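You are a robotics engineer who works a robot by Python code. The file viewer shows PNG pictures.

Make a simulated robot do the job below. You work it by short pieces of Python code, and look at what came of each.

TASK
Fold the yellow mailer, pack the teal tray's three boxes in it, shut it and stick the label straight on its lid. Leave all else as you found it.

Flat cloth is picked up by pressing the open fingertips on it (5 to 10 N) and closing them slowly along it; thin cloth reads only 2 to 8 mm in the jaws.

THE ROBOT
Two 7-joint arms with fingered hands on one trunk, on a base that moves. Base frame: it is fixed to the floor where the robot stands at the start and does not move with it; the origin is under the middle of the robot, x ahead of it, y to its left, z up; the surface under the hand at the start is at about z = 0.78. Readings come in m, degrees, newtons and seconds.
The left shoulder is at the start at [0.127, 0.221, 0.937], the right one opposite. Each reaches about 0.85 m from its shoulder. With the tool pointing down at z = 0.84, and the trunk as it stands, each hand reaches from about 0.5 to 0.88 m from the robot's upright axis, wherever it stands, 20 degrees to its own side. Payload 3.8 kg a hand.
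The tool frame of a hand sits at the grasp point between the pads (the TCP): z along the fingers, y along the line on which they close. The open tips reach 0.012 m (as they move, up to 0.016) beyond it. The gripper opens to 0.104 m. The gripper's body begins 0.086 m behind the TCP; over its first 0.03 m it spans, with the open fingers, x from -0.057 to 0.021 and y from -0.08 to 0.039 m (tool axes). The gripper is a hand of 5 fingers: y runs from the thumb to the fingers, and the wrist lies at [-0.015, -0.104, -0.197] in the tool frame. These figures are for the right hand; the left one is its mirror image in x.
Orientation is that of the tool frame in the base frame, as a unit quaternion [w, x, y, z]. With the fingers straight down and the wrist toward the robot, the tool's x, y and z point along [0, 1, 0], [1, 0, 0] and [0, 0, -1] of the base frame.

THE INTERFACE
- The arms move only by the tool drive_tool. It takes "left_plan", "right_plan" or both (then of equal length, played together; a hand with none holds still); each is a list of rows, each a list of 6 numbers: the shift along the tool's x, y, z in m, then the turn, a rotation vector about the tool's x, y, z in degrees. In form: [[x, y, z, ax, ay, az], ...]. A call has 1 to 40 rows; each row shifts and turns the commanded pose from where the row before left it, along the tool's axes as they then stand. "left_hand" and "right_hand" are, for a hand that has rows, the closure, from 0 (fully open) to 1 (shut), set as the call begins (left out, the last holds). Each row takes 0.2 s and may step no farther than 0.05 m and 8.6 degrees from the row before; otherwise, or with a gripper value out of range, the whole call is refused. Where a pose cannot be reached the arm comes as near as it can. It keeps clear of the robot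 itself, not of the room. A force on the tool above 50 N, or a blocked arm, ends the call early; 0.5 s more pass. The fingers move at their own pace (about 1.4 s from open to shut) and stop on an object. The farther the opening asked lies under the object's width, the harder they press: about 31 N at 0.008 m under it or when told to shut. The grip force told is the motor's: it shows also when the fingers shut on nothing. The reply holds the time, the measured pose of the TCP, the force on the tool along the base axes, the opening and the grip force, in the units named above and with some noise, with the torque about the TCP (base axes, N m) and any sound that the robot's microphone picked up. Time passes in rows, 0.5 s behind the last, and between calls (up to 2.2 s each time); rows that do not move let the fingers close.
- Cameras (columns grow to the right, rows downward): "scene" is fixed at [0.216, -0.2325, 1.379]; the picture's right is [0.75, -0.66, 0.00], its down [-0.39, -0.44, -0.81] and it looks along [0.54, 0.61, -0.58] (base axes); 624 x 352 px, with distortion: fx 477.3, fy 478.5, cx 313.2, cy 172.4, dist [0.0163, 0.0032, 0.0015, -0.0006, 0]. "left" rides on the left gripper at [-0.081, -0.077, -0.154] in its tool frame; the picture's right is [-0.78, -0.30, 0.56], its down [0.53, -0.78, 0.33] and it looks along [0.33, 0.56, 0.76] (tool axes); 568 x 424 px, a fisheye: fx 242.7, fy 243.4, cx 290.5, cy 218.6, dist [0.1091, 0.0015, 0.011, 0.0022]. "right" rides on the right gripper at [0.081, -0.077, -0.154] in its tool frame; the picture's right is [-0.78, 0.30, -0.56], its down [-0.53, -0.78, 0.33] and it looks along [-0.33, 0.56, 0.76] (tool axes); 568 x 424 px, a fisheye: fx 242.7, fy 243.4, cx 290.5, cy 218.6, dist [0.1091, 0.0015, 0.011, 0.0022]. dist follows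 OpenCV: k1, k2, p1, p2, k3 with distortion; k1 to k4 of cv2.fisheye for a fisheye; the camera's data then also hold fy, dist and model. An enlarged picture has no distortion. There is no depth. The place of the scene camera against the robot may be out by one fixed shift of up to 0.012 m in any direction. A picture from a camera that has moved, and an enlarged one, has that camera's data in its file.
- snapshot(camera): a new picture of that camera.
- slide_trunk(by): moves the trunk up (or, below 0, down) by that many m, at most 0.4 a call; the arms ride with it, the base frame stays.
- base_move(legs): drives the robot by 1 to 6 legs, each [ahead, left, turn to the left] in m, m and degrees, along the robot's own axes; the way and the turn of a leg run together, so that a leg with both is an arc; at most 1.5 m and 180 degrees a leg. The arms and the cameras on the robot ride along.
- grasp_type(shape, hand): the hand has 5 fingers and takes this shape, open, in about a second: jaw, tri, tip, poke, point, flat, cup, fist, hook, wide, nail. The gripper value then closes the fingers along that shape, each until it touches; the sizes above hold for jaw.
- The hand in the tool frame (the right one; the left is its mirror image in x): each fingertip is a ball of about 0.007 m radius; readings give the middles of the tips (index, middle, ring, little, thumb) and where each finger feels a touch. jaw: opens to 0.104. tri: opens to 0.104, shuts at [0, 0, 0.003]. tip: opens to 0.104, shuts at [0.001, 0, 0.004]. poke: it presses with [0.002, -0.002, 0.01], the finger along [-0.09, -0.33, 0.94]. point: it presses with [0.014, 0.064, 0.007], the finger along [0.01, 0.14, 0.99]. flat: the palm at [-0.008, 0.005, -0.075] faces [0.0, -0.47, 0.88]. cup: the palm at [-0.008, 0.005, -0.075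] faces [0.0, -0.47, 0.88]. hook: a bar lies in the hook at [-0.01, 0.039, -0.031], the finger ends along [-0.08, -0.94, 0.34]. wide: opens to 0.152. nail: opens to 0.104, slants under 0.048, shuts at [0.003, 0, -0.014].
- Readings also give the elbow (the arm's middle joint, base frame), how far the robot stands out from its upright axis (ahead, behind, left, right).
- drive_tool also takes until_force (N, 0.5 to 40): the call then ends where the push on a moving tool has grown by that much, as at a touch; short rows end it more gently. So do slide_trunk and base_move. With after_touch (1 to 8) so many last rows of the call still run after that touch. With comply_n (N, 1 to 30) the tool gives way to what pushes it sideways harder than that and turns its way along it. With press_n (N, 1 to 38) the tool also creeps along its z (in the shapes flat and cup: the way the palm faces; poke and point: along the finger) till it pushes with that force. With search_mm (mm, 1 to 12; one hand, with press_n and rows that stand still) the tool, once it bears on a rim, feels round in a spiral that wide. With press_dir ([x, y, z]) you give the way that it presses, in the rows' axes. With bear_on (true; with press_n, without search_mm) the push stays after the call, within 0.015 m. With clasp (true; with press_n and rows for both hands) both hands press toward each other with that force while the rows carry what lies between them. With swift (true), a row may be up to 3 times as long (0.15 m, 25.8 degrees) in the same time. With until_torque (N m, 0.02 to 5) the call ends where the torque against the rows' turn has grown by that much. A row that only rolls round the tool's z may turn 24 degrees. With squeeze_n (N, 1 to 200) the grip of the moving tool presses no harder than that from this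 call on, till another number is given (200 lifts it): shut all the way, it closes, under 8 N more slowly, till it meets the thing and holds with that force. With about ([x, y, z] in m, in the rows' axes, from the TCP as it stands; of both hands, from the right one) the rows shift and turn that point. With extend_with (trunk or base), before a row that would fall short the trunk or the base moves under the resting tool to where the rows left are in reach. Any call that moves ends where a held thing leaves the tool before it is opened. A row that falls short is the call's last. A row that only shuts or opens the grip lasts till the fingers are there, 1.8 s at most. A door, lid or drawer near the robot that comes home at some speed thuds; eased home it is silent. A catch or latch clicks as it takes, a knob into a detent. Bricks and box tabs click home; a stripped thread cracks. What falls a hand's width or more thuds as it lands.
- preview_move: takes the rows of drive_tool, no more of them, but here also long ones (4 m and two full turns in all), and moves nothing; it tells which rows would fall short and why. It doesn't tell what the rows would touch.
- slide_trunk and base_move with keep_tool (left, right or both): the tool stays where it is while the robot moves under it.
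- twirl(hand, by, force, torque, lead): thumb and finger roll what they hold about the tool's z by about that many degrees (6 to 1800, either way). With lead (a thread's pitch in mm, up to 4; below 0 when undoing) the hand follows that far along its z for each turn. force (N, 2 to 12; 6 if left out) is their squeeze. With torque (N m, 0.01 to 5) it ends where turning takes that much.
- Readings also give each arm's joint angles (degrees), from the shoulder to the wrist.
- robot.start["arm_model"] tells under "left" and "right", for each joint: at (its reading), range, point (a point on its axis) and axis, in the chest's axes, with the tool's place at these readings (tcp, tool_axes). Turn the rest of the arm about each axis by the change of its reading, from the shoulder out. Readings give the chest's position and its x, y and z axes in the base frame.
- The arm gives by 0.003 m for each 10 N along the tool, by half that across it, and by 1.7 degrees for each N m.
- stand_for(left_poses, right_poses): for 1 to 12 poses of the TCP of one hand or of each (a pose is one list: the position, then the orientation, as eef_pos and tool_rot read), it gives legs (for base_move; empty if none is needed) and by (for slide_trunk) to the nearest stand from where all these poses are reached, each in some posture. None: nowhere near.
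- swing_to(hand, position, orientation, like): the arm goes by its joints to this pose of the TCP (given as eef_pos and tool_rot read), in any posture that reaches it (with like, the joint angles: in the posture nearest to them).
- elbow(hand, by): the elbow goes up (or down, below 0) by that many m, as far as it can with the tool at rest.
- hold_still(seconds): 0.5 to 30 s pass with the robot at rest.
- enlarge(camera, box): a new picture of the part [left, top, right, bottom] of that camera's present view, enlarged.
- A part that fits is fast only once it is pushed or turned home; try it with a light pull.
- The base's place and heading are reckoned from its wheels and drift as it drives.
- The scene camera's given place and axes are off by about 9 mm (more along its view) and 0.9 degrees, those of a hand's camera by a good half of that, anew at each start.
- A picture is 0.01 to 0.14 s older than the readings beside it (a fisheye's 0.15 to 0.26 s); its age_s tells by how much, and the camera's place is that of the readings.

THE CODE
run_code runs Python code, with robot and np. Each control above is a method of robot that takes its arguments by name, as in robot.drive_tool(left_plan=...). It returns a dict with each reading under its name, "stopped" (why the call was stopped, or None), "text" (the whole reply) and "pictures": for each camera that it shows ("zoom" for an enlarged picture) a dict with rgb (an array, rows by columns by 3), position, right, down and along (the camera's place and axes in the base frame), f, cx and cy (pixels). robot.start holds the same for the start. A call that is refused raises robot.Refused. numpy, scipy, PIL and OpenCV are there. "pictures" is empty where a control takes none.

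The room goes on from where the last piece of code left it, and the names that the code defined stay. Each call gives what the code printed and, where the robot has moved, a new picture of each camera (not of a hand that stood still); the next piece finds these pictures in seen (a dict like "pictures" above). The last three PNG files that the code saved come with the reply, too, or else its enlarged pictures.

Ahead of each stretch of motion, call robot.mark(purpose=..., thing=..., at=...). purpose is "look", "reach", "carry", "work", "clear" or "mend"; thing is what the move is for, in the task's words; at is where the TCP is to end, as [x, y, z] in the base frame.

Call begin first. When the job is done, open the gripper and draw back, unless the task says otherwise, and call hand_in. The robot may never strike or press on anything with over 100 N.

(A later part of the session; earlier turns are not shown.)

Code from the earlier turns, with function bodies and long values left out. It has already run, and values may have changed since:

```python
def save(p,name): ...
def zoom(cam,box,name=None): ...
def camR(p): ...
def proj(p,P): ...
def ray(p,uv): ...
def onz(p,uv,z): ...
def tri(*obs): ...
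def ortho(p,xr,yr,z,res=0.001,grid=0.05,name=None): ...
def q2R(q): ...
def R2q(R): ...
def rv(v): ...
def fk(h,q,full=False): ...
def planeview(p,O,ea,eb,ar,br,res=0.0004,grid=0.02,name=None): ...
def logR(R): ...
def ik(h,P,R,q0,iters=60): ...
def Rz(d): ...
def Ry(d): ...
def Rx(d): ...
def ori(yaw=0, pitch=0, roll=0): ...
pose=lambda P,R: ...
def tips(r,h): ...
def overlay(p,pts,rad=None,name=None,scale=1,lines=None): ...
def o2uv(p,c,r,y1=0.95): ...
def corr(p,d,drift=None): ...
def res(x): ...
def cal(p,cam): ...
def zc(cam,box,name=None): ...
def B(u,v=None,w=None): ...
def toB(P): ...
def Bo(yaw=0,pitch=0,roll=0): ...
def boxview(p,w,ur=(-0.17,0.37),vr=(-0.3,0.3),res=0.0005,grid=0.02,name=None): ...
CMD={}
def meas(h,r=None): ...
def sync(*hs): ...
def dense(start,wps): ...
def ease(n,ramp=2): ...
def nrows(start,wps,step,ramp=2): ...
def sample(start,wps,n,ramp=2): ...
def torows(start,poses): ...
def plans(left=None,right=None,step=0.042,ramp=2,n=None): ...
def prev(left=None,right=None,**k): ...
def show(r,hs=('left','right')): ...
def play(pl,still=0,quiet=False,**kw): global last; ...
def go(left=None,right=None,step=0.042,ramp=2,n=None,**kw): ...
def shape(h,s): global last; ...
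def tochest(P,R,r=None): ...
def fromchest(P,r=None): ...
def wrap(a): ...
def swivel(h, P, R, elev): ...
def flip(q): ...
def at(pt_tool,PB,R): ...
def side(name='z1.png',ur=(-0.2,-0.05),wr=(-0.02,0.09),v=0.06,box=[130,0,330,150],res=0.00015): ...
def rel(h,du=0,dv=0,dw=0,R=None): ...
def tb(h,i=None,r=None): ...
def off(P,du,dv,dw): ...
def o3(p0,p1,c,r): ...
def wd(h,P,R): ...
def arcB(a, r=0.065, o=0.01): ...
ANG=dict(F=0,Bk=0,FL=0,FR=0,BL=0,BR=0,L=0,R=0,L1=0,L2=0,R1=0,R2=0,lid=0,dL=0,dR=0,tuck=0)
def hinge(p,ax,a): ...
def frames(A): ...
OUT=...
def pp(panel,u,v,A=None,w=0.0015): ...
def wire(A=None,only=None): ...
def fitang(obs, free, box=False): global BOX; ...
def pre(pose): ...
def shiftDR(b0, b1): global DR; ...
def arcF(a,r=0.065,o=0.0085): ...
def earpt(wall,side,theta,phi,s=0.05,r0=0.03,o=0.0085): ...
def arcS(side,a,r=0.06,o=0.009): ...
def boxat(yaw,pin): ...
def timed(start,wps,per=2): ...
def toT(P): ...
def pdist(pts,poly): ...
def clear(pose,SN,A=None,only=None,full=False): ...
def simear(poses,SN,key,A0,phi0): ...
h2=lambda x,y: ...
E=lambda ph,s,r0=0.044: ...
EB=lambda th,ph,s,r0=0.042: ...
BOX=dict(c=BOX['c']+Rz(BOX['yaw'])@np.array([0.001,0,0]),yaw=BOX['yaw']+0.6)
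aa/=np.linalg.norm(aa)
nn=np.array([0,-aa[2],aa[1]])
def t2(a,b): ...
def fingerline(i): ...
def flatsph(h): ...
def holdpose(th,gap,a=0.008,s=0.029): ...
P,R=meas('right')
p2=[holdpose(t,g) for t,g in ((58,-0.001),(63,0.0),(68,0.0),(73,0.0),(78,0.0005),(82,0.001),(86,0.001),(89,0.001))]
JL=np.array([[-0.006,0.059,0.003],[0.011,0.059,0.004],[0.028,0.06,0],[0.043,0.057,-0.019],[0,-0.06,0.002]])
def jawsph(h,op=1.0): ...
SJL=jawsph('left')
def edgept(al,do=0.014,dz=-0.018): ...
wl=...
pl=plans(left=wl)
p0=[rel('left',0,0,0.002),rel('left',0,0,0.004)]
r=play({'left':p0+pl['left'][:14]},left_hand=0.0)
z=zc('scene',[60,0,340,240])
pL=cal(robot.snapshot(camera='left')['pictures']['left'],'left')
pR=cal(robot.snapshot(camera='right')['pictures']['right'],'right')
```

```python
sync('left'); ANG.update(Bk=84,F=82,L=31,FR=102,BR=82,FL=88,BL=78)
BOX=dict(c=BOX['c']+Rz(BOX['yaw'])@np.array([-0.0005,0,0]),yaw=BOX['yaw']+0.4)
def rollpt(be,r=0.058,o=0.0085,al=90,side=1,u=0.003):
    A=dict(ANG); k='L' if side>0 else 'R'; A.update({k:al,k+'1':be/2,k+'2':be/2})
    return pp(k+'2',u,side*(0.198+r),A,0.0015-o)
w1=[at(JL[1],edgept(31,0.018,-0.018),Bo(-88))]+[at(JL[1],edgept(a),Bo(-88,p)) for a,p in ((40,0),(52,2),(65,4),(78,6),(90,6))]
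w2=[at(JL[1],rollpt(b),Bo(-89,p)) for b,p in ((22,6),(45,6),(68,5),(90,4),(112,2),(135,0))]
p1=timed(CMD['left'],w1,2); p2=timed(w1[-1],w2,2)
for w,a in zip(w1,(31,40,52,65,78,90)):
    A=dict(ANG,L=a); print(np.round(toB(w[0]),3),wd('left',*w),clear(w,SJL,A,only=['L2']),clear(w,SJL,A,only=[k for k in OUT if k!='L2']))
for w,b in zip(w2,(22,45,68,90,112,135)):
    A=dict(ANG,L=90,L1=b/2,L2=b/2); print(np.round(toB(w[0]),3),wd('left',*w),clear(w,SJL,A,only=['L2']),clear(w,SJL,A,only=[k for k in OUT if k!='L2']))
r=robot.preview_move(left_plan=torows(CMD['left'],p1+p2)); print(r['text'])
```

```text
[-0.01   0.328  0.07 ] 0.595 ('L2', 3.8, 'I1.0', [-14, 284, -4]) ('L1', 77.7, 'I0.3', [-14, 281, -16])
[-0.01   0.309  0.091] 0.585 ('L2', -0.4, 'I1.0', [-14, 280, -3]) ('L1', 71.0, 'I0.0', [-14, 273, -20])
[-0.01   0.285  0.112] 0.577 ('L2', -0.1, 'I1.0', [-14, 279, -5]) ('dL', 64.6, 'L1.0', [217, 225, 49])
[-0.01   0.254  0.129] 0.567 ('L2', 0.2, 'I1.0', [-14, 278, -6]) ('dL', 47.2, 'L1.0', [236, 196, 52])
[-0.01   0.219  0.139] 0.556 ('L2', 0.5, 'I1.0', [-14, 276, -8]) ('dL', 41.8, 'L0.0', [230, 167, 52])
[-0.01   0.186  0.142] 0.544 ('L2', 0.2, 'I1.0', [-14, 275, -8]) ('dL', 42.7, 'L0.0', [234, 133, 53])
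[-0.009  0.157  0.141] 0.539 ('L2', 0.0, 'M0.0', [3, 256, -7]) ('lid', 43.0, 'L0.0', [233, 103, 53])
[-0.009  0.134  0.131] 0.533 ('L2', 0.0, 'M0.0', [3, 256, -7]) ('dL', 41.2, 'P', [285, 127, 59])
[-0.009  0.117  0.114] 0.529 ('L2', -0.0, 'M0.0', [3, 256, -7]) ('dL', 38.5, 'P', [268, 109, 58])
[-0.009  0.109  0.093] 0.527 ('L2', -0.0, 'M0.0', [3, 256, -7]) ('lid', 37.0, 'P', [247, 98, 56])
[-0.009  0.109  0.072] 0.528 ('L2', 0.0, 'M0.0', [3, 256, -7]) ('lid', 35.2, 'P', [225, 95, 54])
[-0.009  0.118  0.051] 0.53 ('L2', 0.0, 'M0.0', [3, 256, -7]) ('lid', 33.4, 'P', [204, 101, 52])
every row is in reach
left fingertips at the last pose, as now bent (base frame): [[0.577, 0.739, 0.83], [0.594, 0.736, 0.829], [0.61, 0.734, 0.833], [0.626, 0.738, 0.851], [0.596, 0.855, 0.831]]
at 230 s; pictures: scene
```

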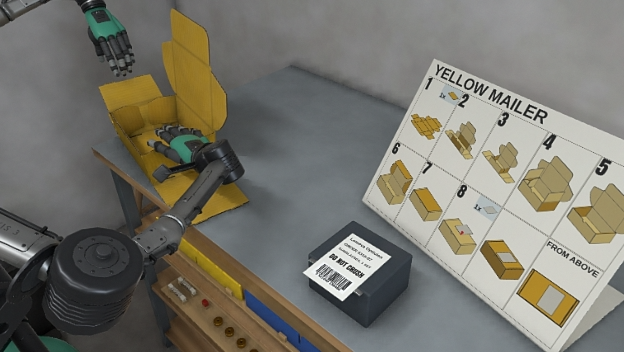

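```python
robot.mark(purpose='work',thing='yellow mailer: raise the left side wall',at=[float(x) for x in w1[-1][0]])
r=play({'left':p1},still=1); show(r,('right',)); print(tb('left'),tb('right'))
ANG['L']=90; ANG['FL']=90; ANG['BL']=90
def look(zb=[60,0,340,240],cams=('left','right')):
    global z,pL,pR
    z=zc('scene',zb); overlay(z,[],name='b.png',scale=2,lines=wire())
    if 'left' in cams: pL=cal(robot.snapshot(camera='left')['pictures']['left'],'left'); overlay(pL,[],name='a.png',scale=2,lines=wire())
    if 'right' in cams: pR=cal(robot.snapshot(camera='right')['pictures']['right'],'right'); overlay(pR,[],name='c.png',scale=2,lines=wire())
look()
```

```text
t 232.8 stopped: None
  > left_touch: [-, [0.011, 0.0731, -0.0108], -, -, -]
  > right_touch: [-, -, -, [-0.0514, 0.0328, -0.0648], [0.0338, 0.0398, -0.0488]]
  > left joints allow a turn about the tool's z of: [50.0, -250.0]
  left B [-0.0087  0.1838  0.1451] F(B) [-0.4 -0.5 -0.3] w 0.102 g 0.0 q [78.0, 31.4, -40.8, 68.9, 98.0, -100.5, -67.3] err [ 1.4 -1.9  2.8] 0.6
t 232.8 stopped: None
  > left_touch: [-, [0.011, 0.0731, -0.0108], -, -, -]
  > right_touch: [-, -, -, [-0.0514, 0.0328, -0.0648], [0.0338, 0.0398, -0.0488]]
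  > left joints allow a turn about the tool's z of: [50.0, -250.0]
  right B [-0.0188 -0.1108  0.0125] F(B) [-0.8  0.1  8.7] w 0.0959 g 0.0 q [49.0, 58.2, -50.3, 95.4, 127.9, -52.9, -69.2] err [ 1.7 -1.7  0. ] 0.3
[[-0.0123  0.1255  0.1483]
 [ 0.0042  0.1255  0.148 ]
 [ 0.0205  0.1262  0.1501]
 [ 0.0365  0.1299  0.1697]
 [-0.0114  0.2418  0.138 ]] [[-0.0216 -0.0378  0.0815]
 [ 0.0005 -0.0271  0.0787]
 [ 0.0232 -0.0357  0.0742]
 [ 0.0445 -0.0622  0.0675]
 [-0.0478 -0.0826  0.0859]]
at 233 s; pictures: scene, left, b.png, a.png, c.png
```

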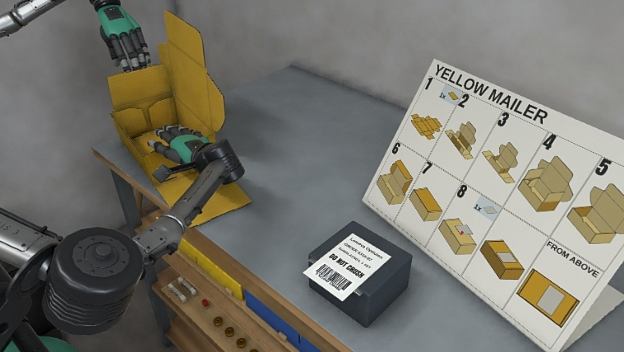

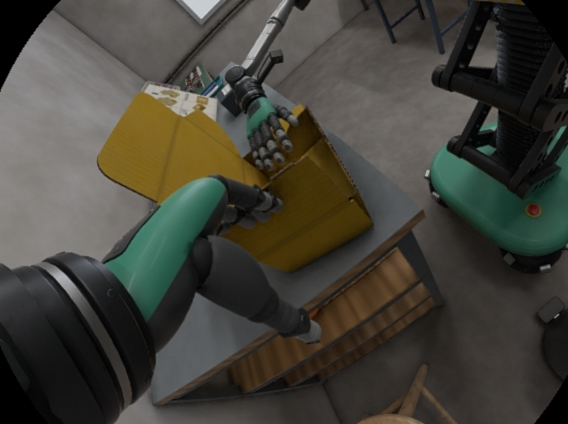

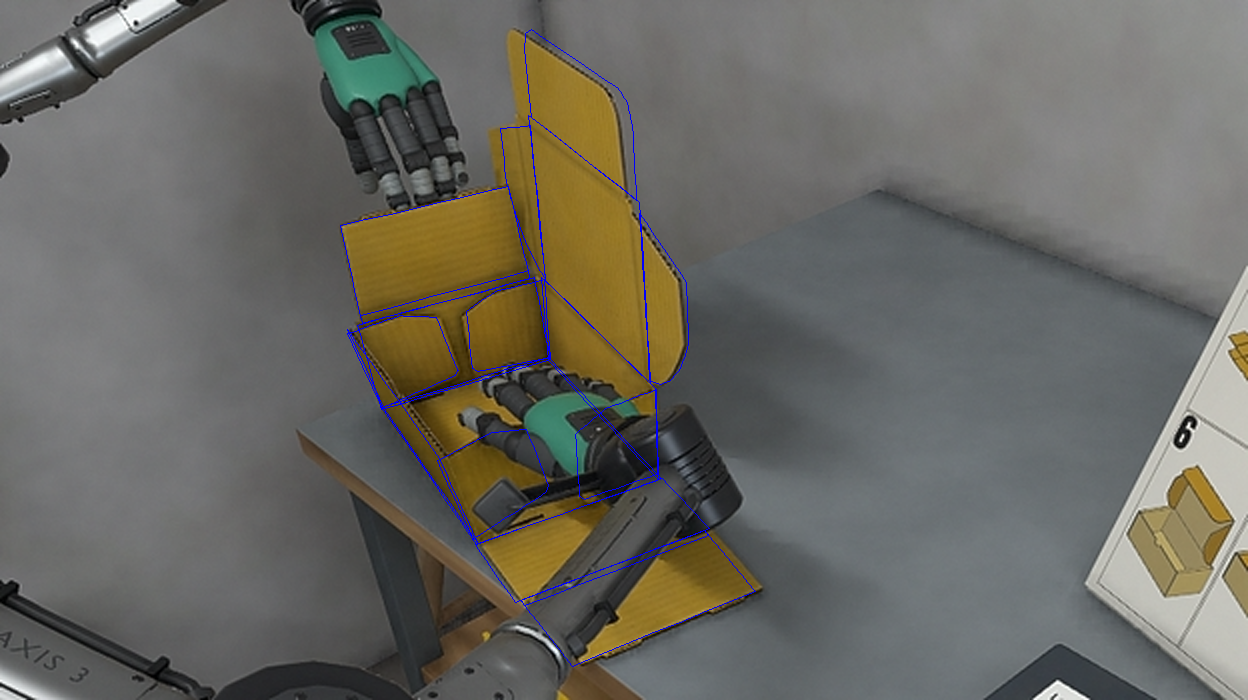

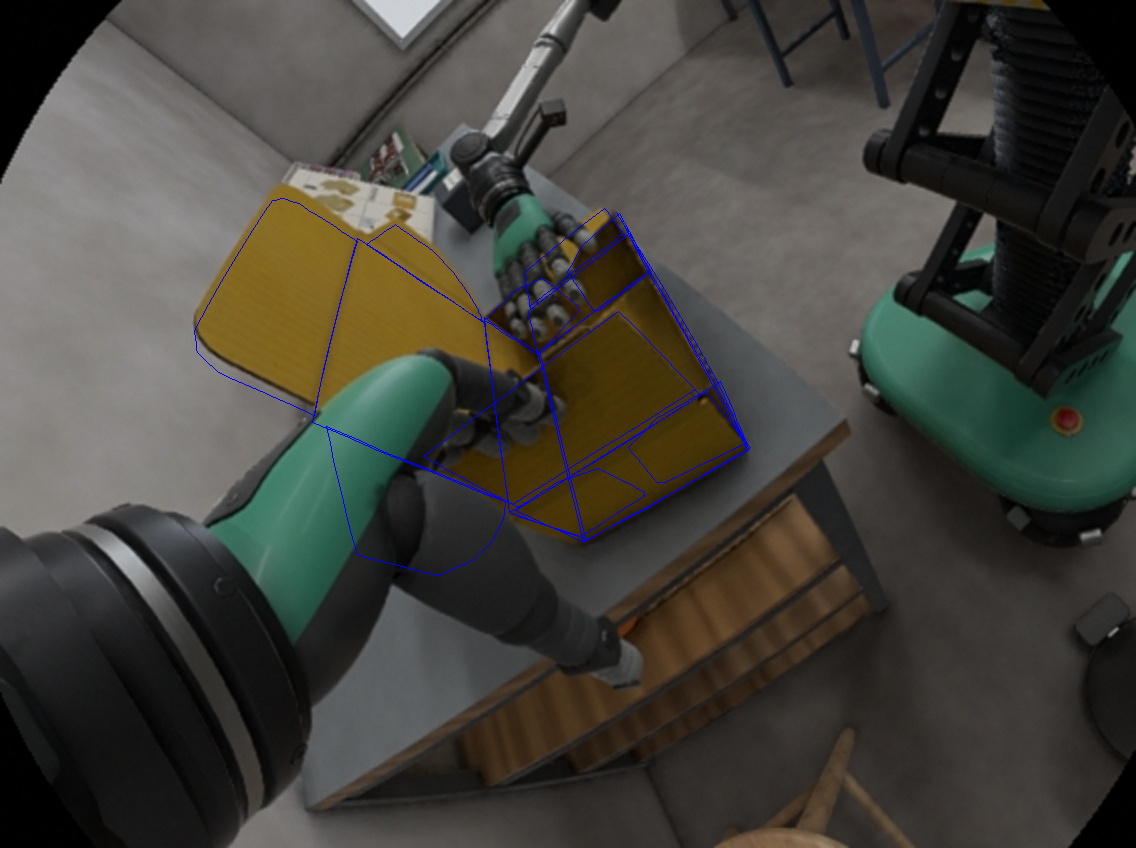

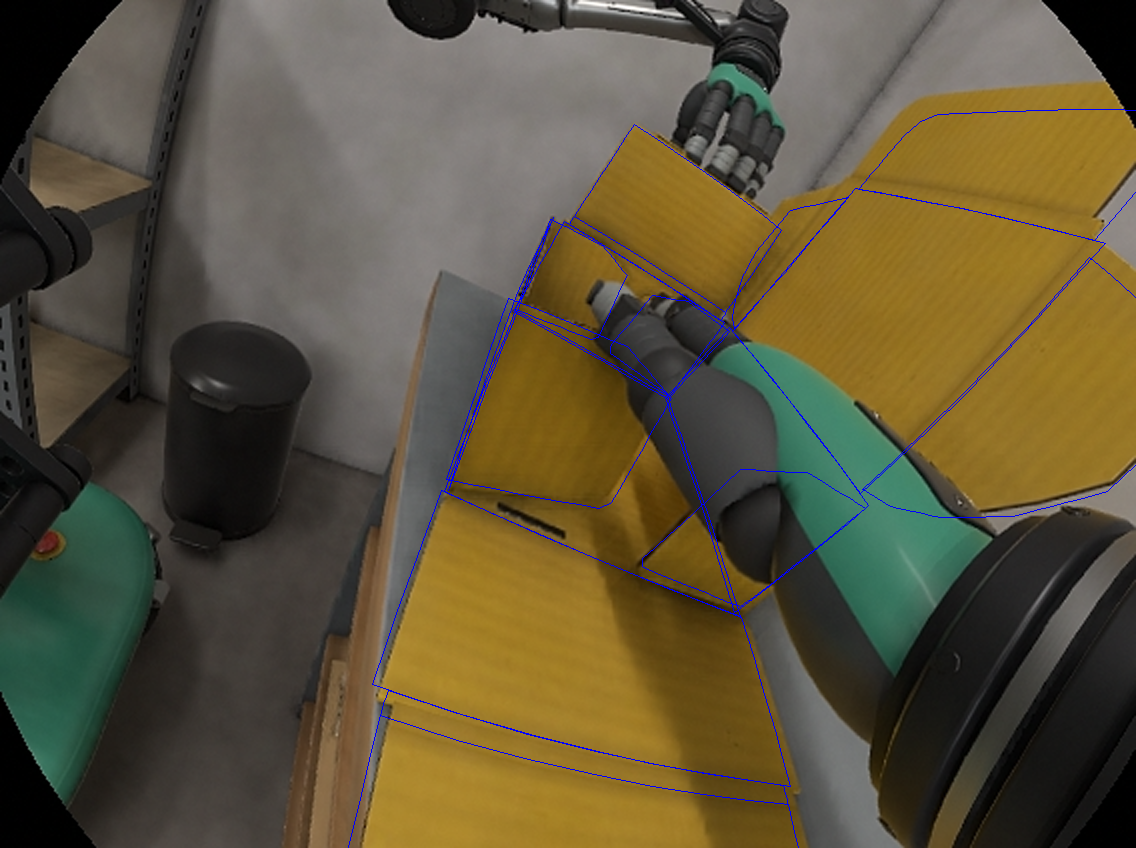

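```python
robot.mark(purpose='work',thing='yellow mailer: roll the left inner wall over',at=[float(x) for x in w2[-1][0]])
p2=timed(CMD['left'],w2,3)
r=play({'left':p2[:9]},still=2); show(r,('right',)); print(tb('left'),tb('right'))
ANG['L1']=34; ANG['L2']=34
look()
```

```text
t 235.6 stopped: None
  > left_mean force: [0.16, 1.19, 1.49]
  > left_touch: [-, [0.0093, 0.0642, 0.0111], -, -, -]
  > right_mean force: [-0.35, -0.28, 7.08]
  > right_touch: [-, -, -, [-0.0519, 0.0331, -0.0683], [0.0318, 0.0414, -0.05]]
  > left joints allow a turn about the tool's z of: [100.0, -240.0]
  left B [-0.0091  0.1166  0.1156] F(B) [-0.1  1.2  1.1] w 0.1029 g 0.0 q [74.7, 27.6, -44.4, 74.7, 95.9, -94.1, -62.4] err [-0.  -0.8  1.8] 0.5
t 235.6 stopped: None
  > left_mean force: [0.16, 1.19, 1.49]
  > left_touch: [-, [0.0093, 0.0642, 0.0111], -, -, -]
  > right_mean force: [-0.35, -0.28, 7.08]
  > right_touch: [-, -, -, [-0.0519, 0.0331, -0.0683], [0.0318, 0.0414, -0.05]]
  > left joints allow a turn about the tool's z of: [100.0, -240.0]
  right B [-0.0181 -0.1086  0.0103] F(B) [0.6 0.1 7.3] w 0.0959 g 0.0 q [48.9, 58.1, -50.3, 95.1, 128.0, -53.1, -69.1] err [ 2.5  0.5 -2.2] 0.4
[[-0.0147  0.0597  0.1183]
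 [ 0.0029  0.0567  0.1182]
 [ 0.019   0.0585  0.1202]
 [ 0.0351  0.0618  0.1399]
 [-0.0108  0.1747  0.1088]] [[-0.02   -0.0356  0.0794]
 [ 0.0021 -0.025   0.0764]
 [ 0.0247 -0.0336  0.0717]
 [ 0.0483 -0.0594  0.0728]
 [-0.0416 -0.0798  0.0836]]
at 236 s; pictures: scene, left, b.png, a.png, c.png
```

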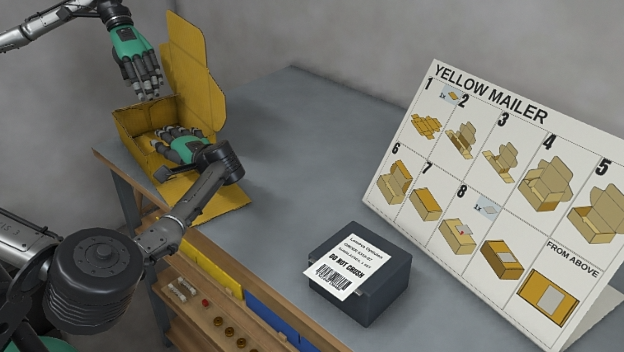

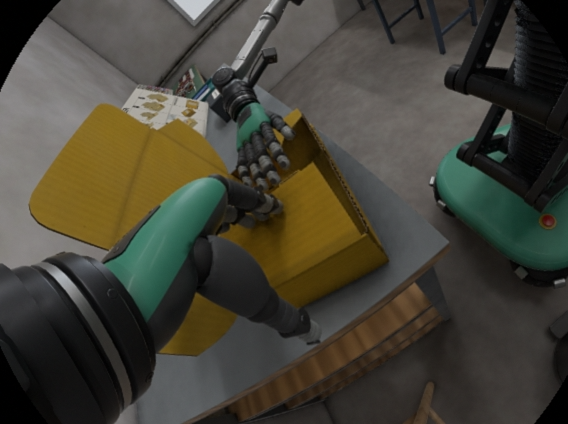

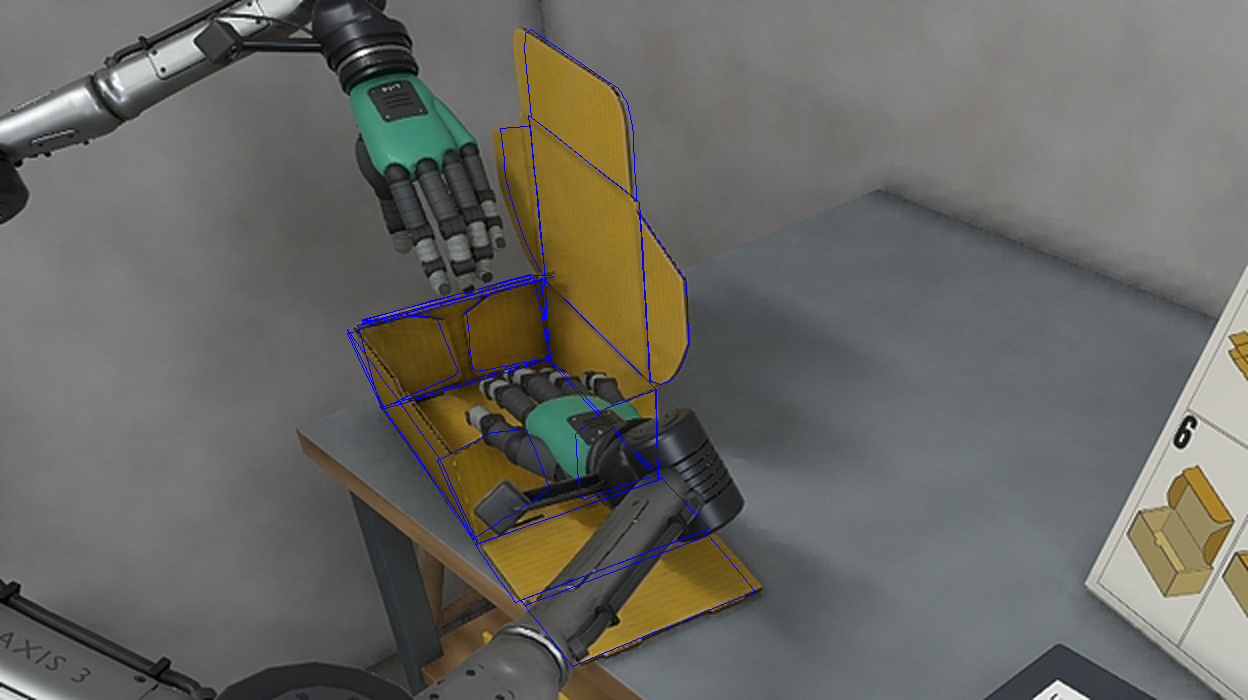

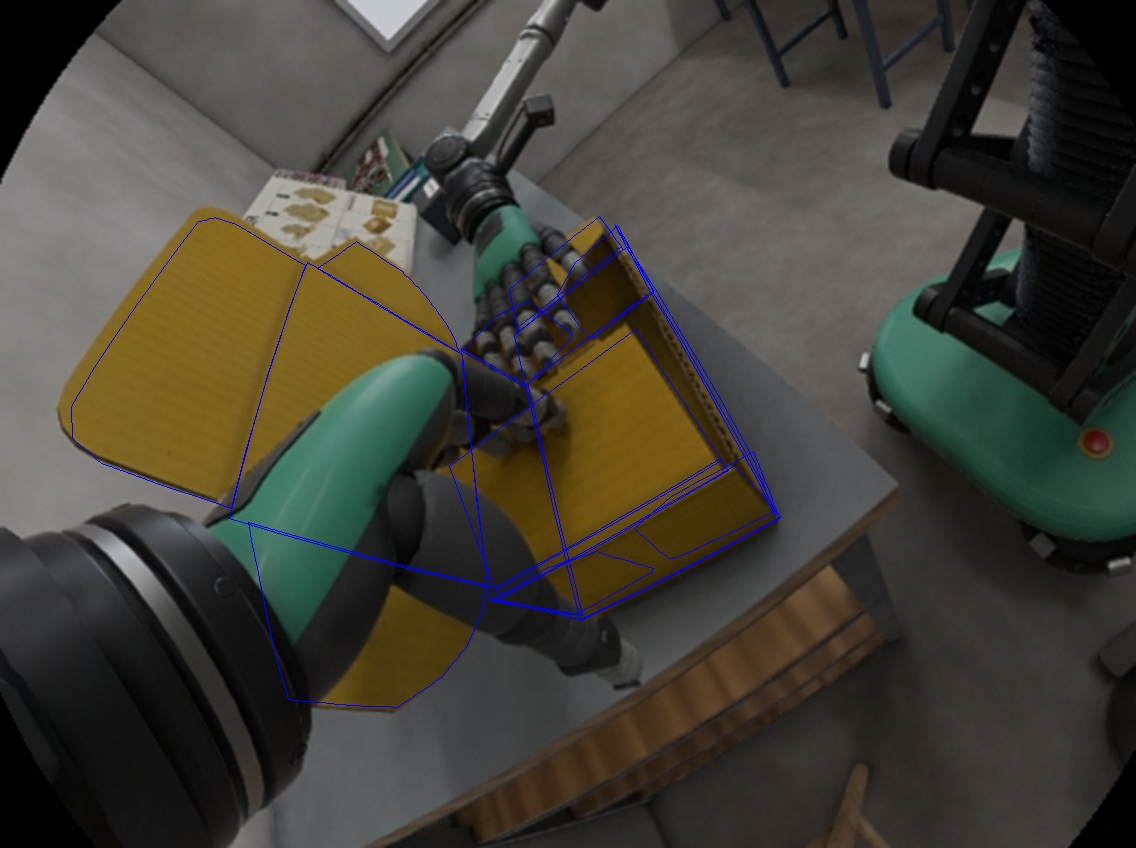

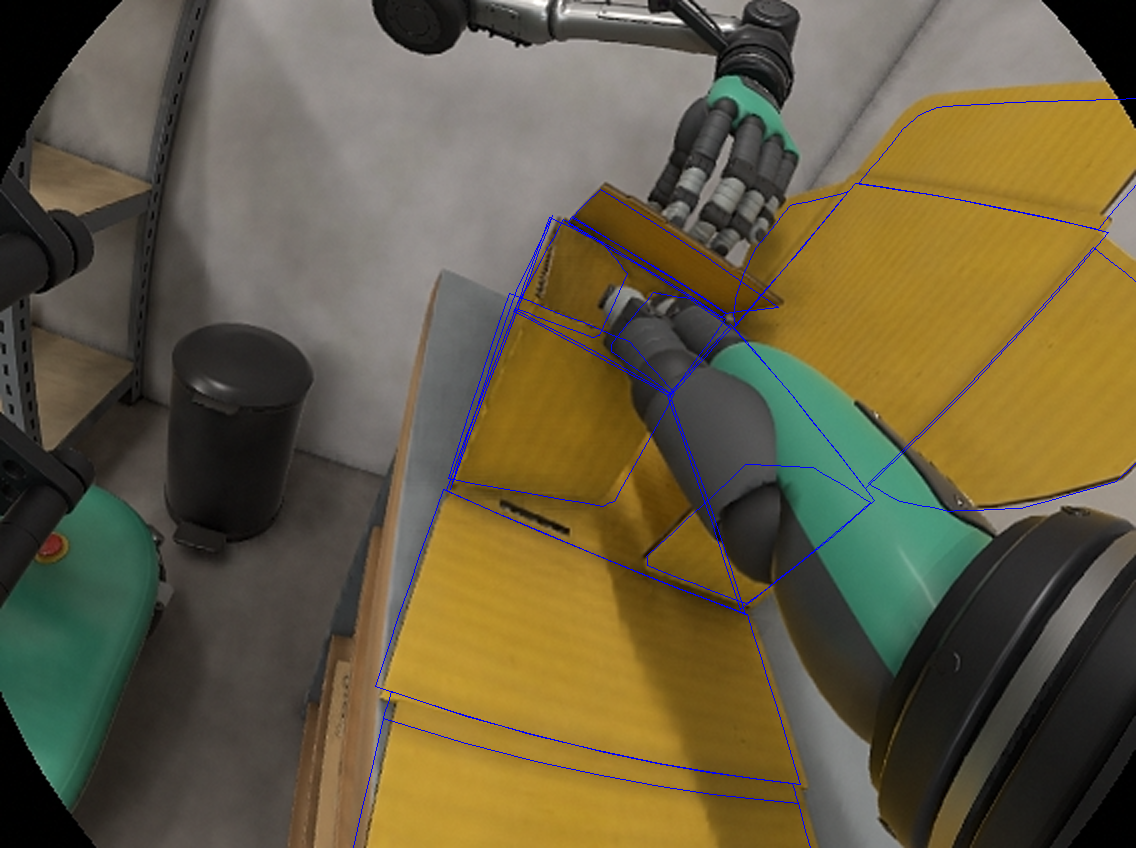

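```python
r=play({'left':p2[9:]},still=2); show(r,('right',)); print(tb('left'),tb('right'))
ANG['L1']=67; ANG['L2']=67; ANG['F']=88; ANG['Bk']=86
look([80,60,260,200])
```

```text
t 238.4 stopped: None
  > left_mean force: [0.21, -0.57, 2.63]
  > left_touch: [[-0.0064, 0.0526, 0.0074], [0.0106, 0.0549, 0.0083], -, -, -]
  > right_mean force: [-0.45, -0.18, 9.83]
  > right_touch: [-, -, -, [-0.0525, 0.0319, -0.0671], [0.0314, 0.0405, -0.0493]]
  > left joints allow a turn about the tool's z of: [100.0, -230.0]
  left B [-0.009   0.1178  0.0528] F(B) [ 0.3 -0.6  2.7] w 0.1029 g 0.1 q [70.8, 27.2, -47.9, 74.6, 90.0, -90.5, -65.2] err [ 0.  -0.5  1.6] 0.4
t 238.4 stopped: None
  > left_mean force: [0.21, -0.57, 2.63]
  > left_touch: [[-0.0064, 0.0526, 0.0074], [0.0106, 0.0549, 0.0083], -, -, -]
  > right_mean force: [-0.45, -0.18, 9.83]
  > right_touch: [-, -, -, [-0.0525, 0.0319, -0.0671], [0.0314, 0.0405, -0.0493]]
  > left joints allow a turn about the tool's z of: [100.0, -230.0]
  right B [-0.0179 -0.1103  0.0102] F(B) [-1.2 -1.4 10.9] w 0.0959 g 0.0 q [48.8, 58.1, -50.2, 95.3, 127.8, -52.9, -69.3] err [ 2.6 -1.2 -2.3] 0.2
[[-0.0147  0.0609  0.0506]
 [ 0.0016  0.0588  0.0489]
 [ 0.0191  0.0595  0.0525]
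 [ 0.0351  0.0611  0.0724]
 [-0.0107  0.1763  0.051 ]] [[-0.0205 -0.0372  0.0792]
 [ 0.0016 -0.0266  0.0763]
 [ 0.0243 -0.0352  0.0718]
 [ 0.046  -0.0608  0.0698]
 [-0.0424 -0.0819  0.0835]]
at 238 s; pictures: scene, left, b.png, a.png, c.png
```

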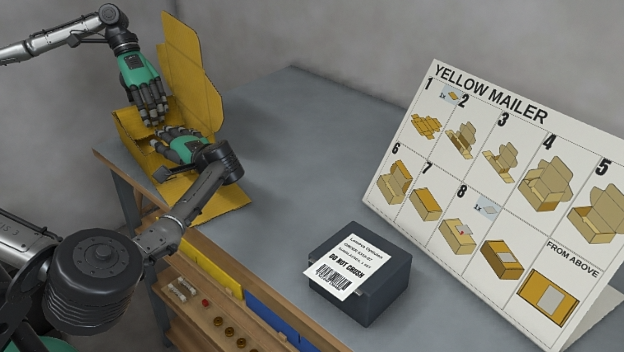

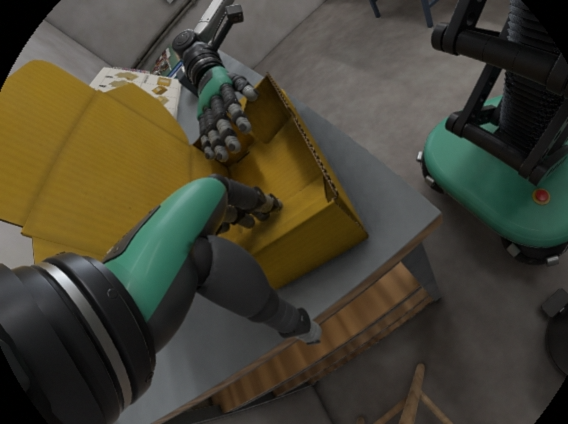

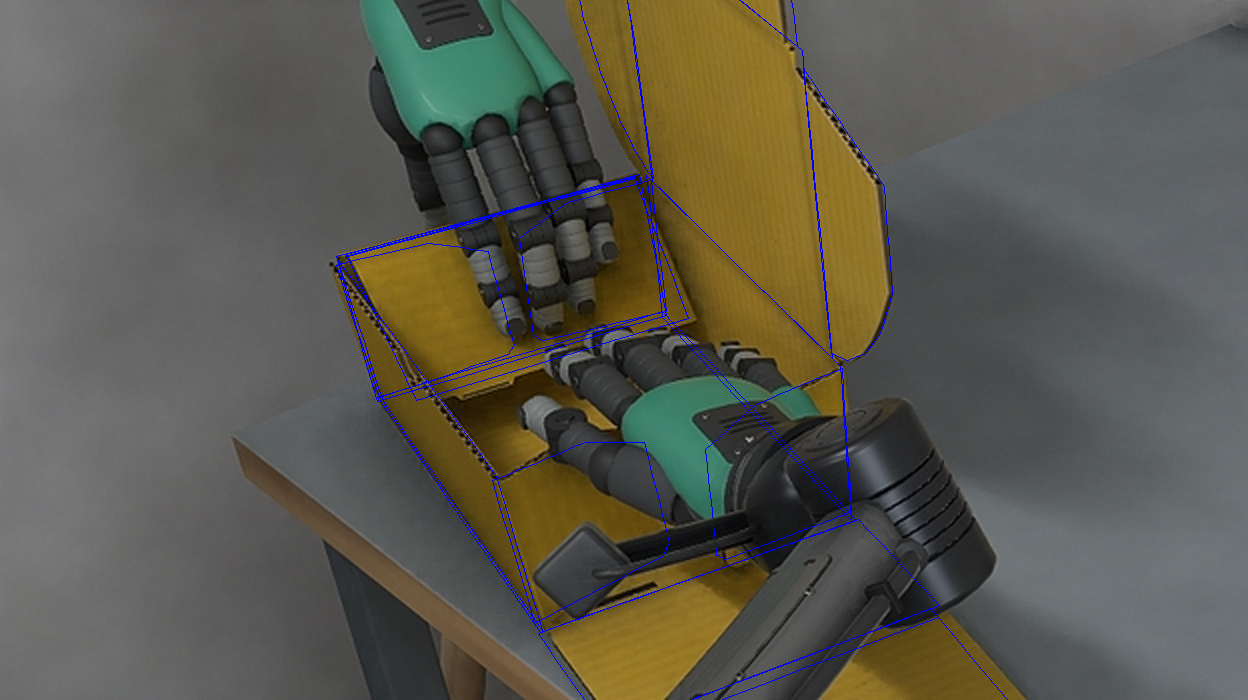

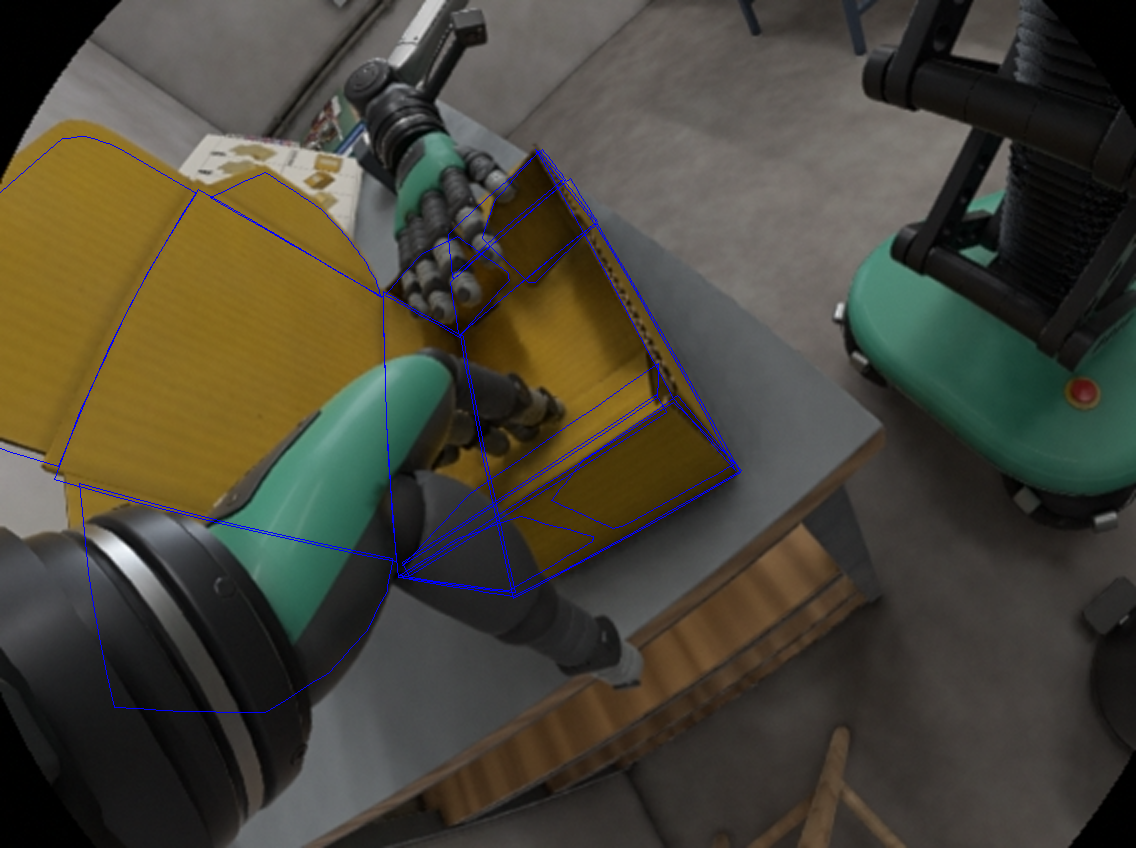

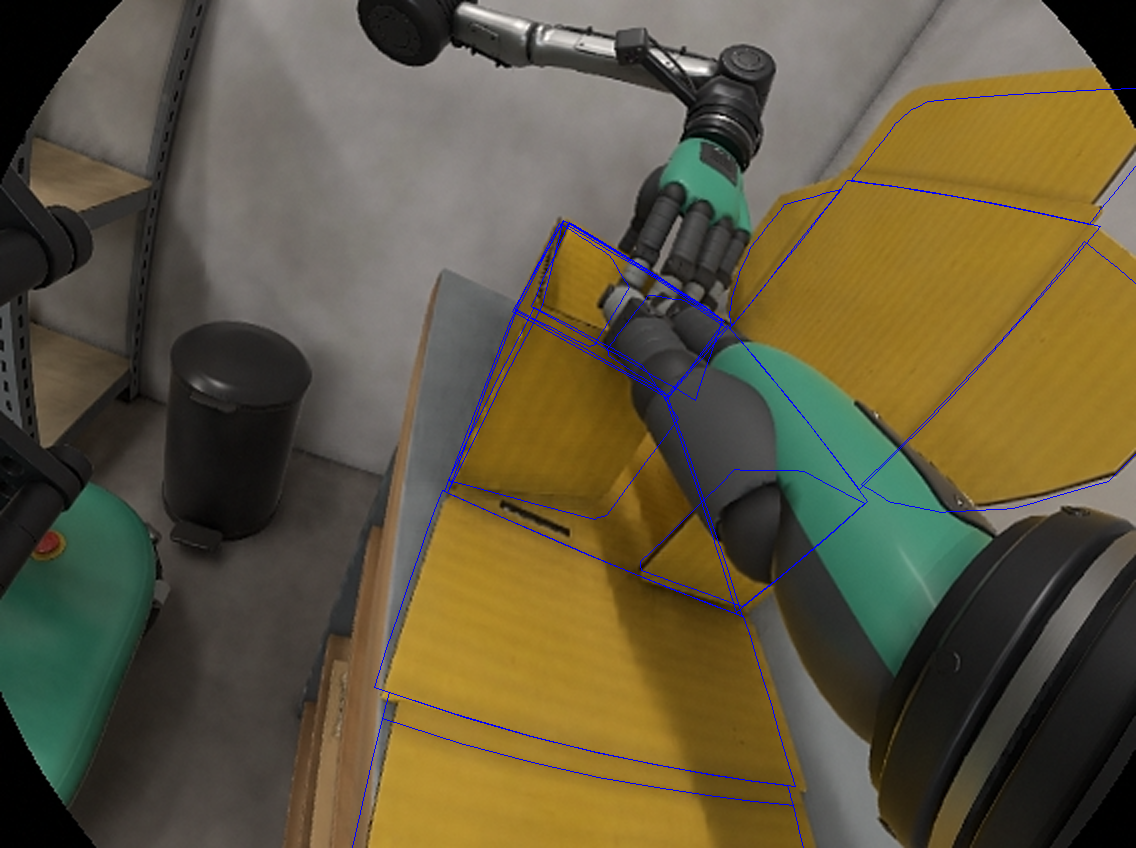

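```python
tgt=(B(-0.008,0.108,0.030),Bo(-90))
robot.mark(purpose='work',thing='yellow mailer: press the left inner wall out against the ears',at=[float(x) for x in tgt[0]])
r=play({'left':timed(CMD['left'],[tgt],5)},still=5,left_hand=1.0,squeeze_n=25); show(r,('right',)); print(tb('left'),tb('right'))
ANG['L1']=90; ANG['L2']=90
look([80,60,260,200])
```

```text
t 240.9 stopped: None
  > left_mean force: [-0.09, -1.54, 1.2]
  > left_touch: [[-0.0067, 0.0549, 0.0075], [0.0102, 0.0537, 0.0068], -, [0.0426, 0.038, -0.0087], -]
  > right_mean force: [-0.52, -0.22, 9.65]
  > right_touch: [-, -, -, [-0.0518, 0.0327, -0.0666], [0.0325, 0.0409, -0.0499]]
  > left joints allow a turn about the tool's z of: [100.0, -230.0]
  left B [-0.0087  0.1068  0.0316] F(B) [ 0.2 -1.7  1. ] w 0.0692 g 0.1 q [69.5, 25.7, -49.1, 73.4, 88.7, -89.0, -67.0] err [-0.7 -1.2  1.6] 0.5
t 240.9 stopped: None
  > left_mean force: [-0.09, -1.54, 1.2]
  > left_touch: [[-0.0067, 0.0549, 0.0075], [0.0102, 0.0537, 0.0068], -, [0.0426, 0.038, -0.0087], -]
  > right_mean force: [-0.52, -0.22, 9.65]
  > right_touch: [-, -, -, [-0.0518, 0.0327, -0.0666], [0.0325, 0.0409, -0.0499]]
  > left joints allow a turn about the tool's z of: [100.0, -230.0]
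  right B [-0.0178 -0.1103  0.0099] F(B) [-1.1 -0.8  9.6] w 0.0959 g 0.0 q [48.8, 58.1, -50.2, 95.3, 127.8, -52.9, -69.2] err [ 2.7 -1.2 -2.6] 0.2
[[-0.0156  0.0475  0.0286]
 [ 0.0018  0.0466  0.0279]
 [ 0.0174  0.0513  0.0305]
 [ 0.034   0.0643  0.0447]
 [-0.009   0.1279  0.0281]] [[-0.0204 -0.0372  0.0789]
 [ 0.0017 -0.0266  0.076 ]
 [ 0.0244 -0.0352  0.0715]
 [ 0.0459 -0.0601  0.0688]
 [-0.0429 -0.0815  0.0832]]
at 243 s; pictures: scene, left, b.png, a.png, c.png
```

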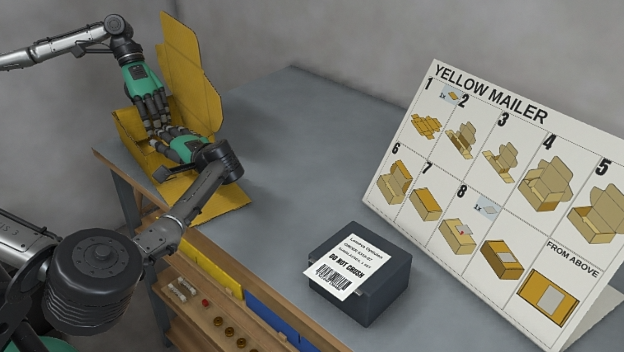

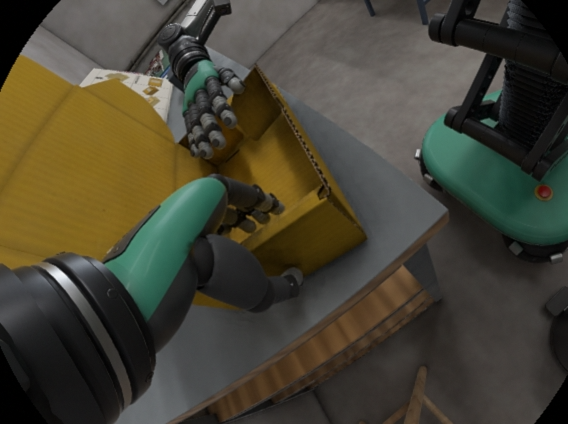

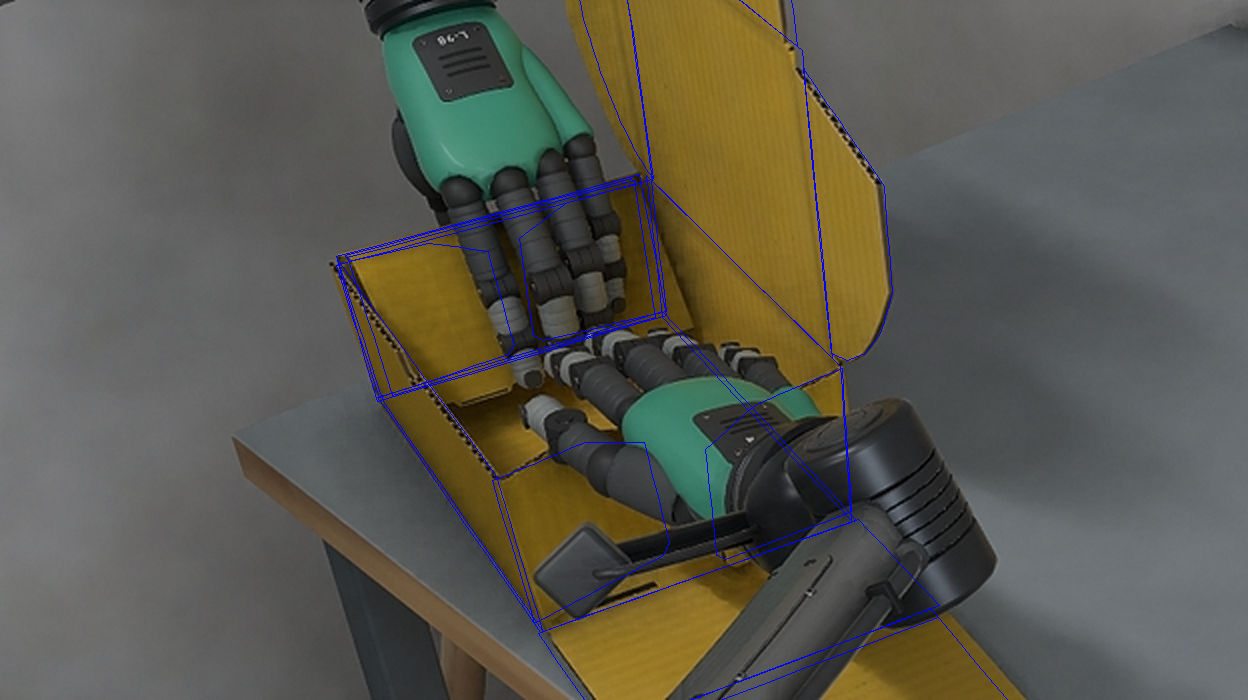

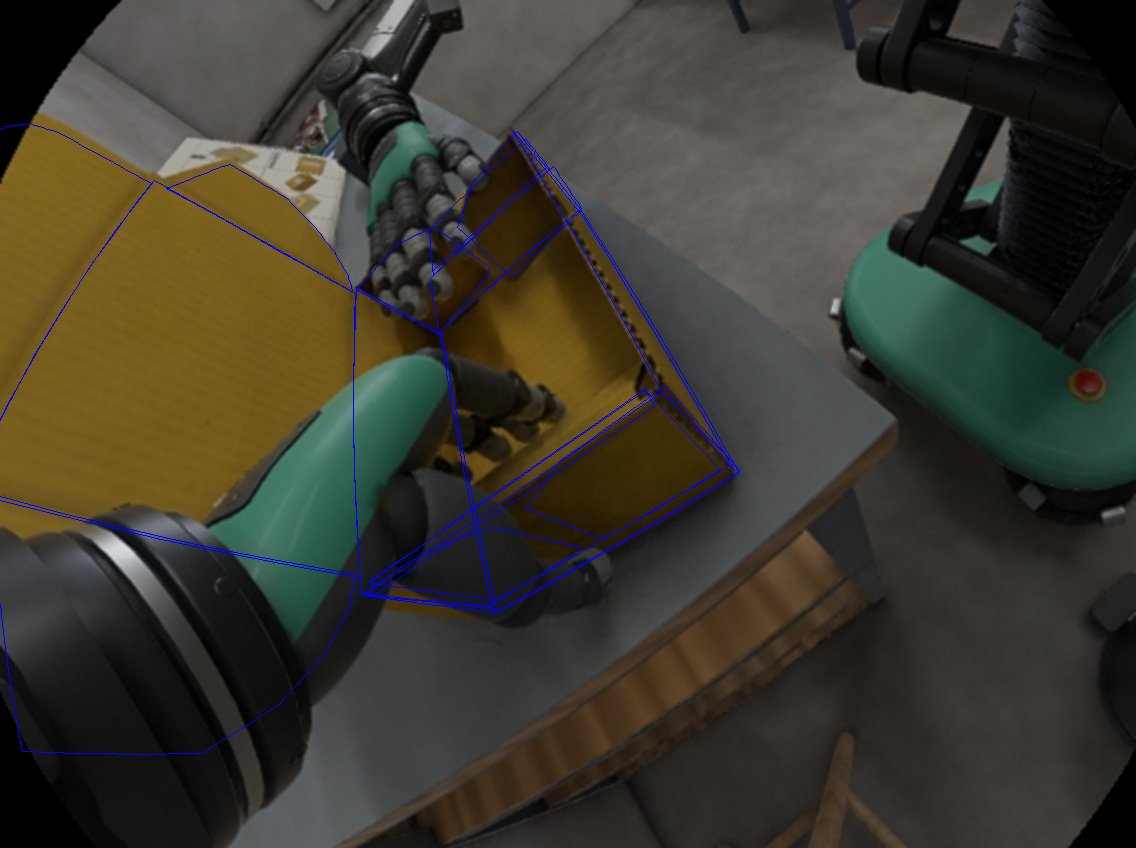

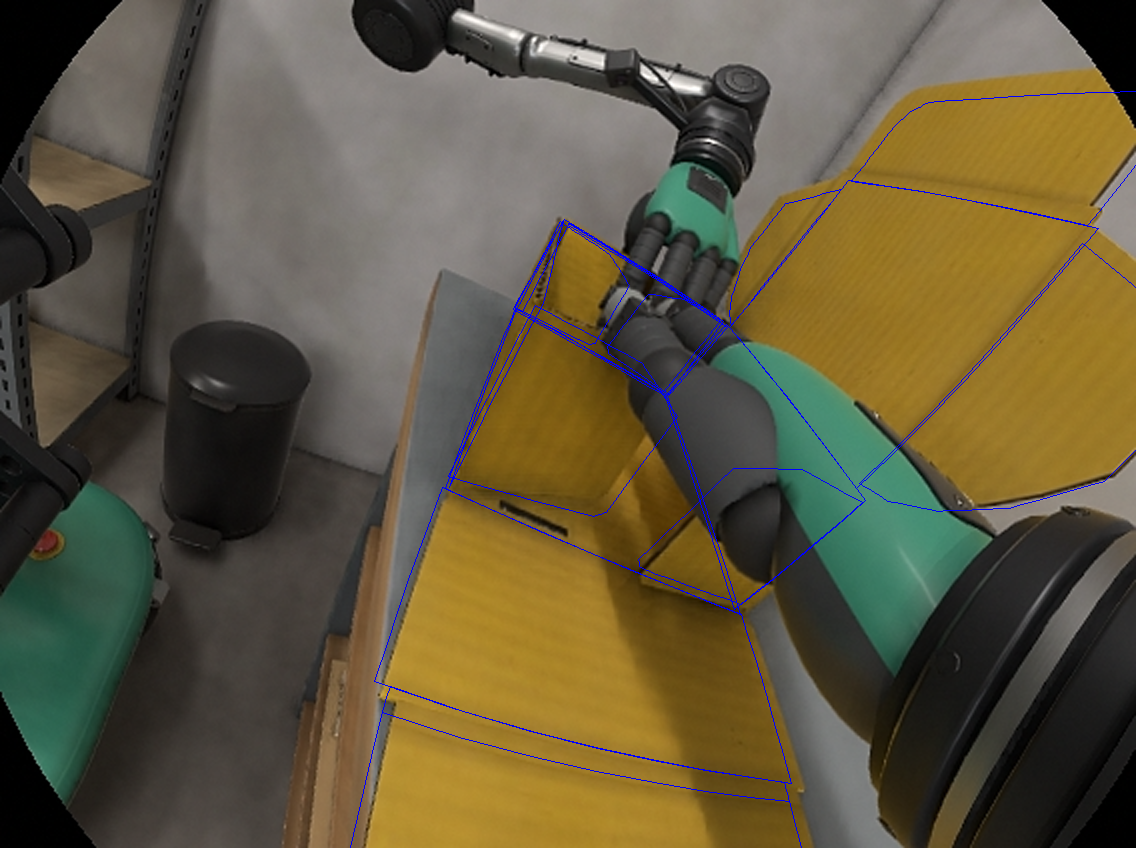

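```python
r=robot.snapshot(camera='scene'); print([k for k in r])
r=robot.hold_still(seconds=0.5); last=r; show(r); print(tb('left'))
```

```text
['stopped', 'text', 'taken', 'pictures']
t 243.3 stopped: None
  > left_mean force: [-0.11, -1.15, 0.5]
  > left_touch: [[-0.006, 0.0498, 0.0076], -, [0.027, 0.0451, 0.0037], -, [0.0, -0.0072, 0.0019]]
  > right_mean force: [-0.13, -0.04, 9.11]
  > right_touch: [-, -, -, [-0.052, 0.0318, -0.0657], [0.0329, 0.0409, -0.0488]]
  left B [-0.0086  0.1069  0.0313] F(B) [-1.2 -1.1  0.7] w 0.0632 g 4.5 q [69.5, 25.7, -49.1, 73.5, 88.7, -89.0, -66.9] err [-0.6 -1.1  1.3] 0.5
  right B [-0.0177 -0.1105  0.0102] F(B) [0.1 0.4 6.4] w 0.0959 g 0.1 q [48.8, 58.3, -50.2, 95.5, 127.6, -52.7, -69.1] err [ 2.8 -1.5 -2.3] 0.3
[[-0.0149  0.0527  0.0273]
 [ 0.0026  0.0514  0.0284]
 [ 0.0184  0.0551  0.0322]
 [ 0.0339  0.0566  0.0467]
 [-0.0097  0.122   0.0296]]
at 244 s; pictures: scene
```

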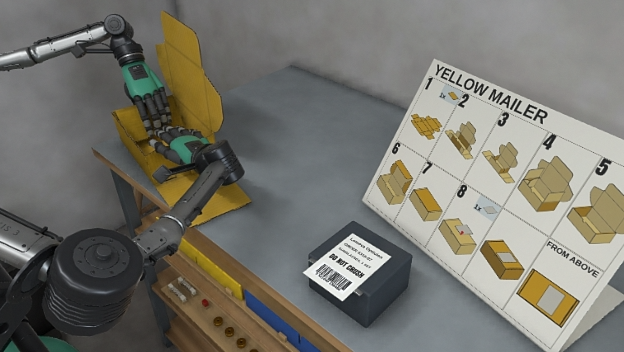

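```python
r=play({'left':[]},still=8,left_hand=1.0); show(r,('right',)); print(tb('left'))
```

```text
t 245.7 stopped: None
  > left_mean force: [-0.18, -1.26, 0.69]
  > left_touch: [[-0.0061, 0.0495, 0.0079], -, [0.0272, 0.0456, 0.0038], -, [0.0008, -0.0082, 0.0028]]
  > right_mean force: [-0.37, -0.24, 9.66]
  > right_touch: [-, -, -, [-0.0519, 0.0317, -0.067], [0.0313, 0.0406, -0.0488]]
  > left joints allow a turn about the tool's z of: [100.0, -230.0]
  left B [-0.0086  0.1069  0.0314] F(B) [-0.1 -0.7  0.4] w 0.0629 g 5.3 q [69.5, 25.7, -49.1, 73.4, 88.6, -89.0, -66.9] err [-0.6 -1.1  1.4] 0.5
t 245.7 stopped: None
  > left_mean force: [-0.18, -1.26, 0.69]
  > left_touch: [[-0.0061, 0.0495, 0.0079], -, [0.0272, 0.0456, 0.0038], -, [0.0008, -0.0082, 0.0028]]
  > right_mean force: [-0.37, -0.24, 9.66]
  > right_touch: [-, -, -, [-0.0519, 0.0317, -0.067], [0.0313, 0.0406, -0.0488]]
  > left joints allow a turn about the tool's z of: [100.0, -230.0]
  right B [-0.018  -0.1106  0.01  ] F(B) [-0.9  0.1 10. ] w 0.0959 g 0.1 q [48.7, 58.1, -50.1, 95.3, 127.8, -53.0, -69.2] err [ 2.5 -1.5 -2.5] 0.3
[[-0.0149  0.0527  0.0274]
 [ 0.0026  0.0514  0.0285]
 [ 0.0183  0.0569  0.031 ]
 [ 0.0334  0.0512  0.0491]
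 [-0.0082  0.1218  0.0299]]
at 246 s; pictures: scene
```

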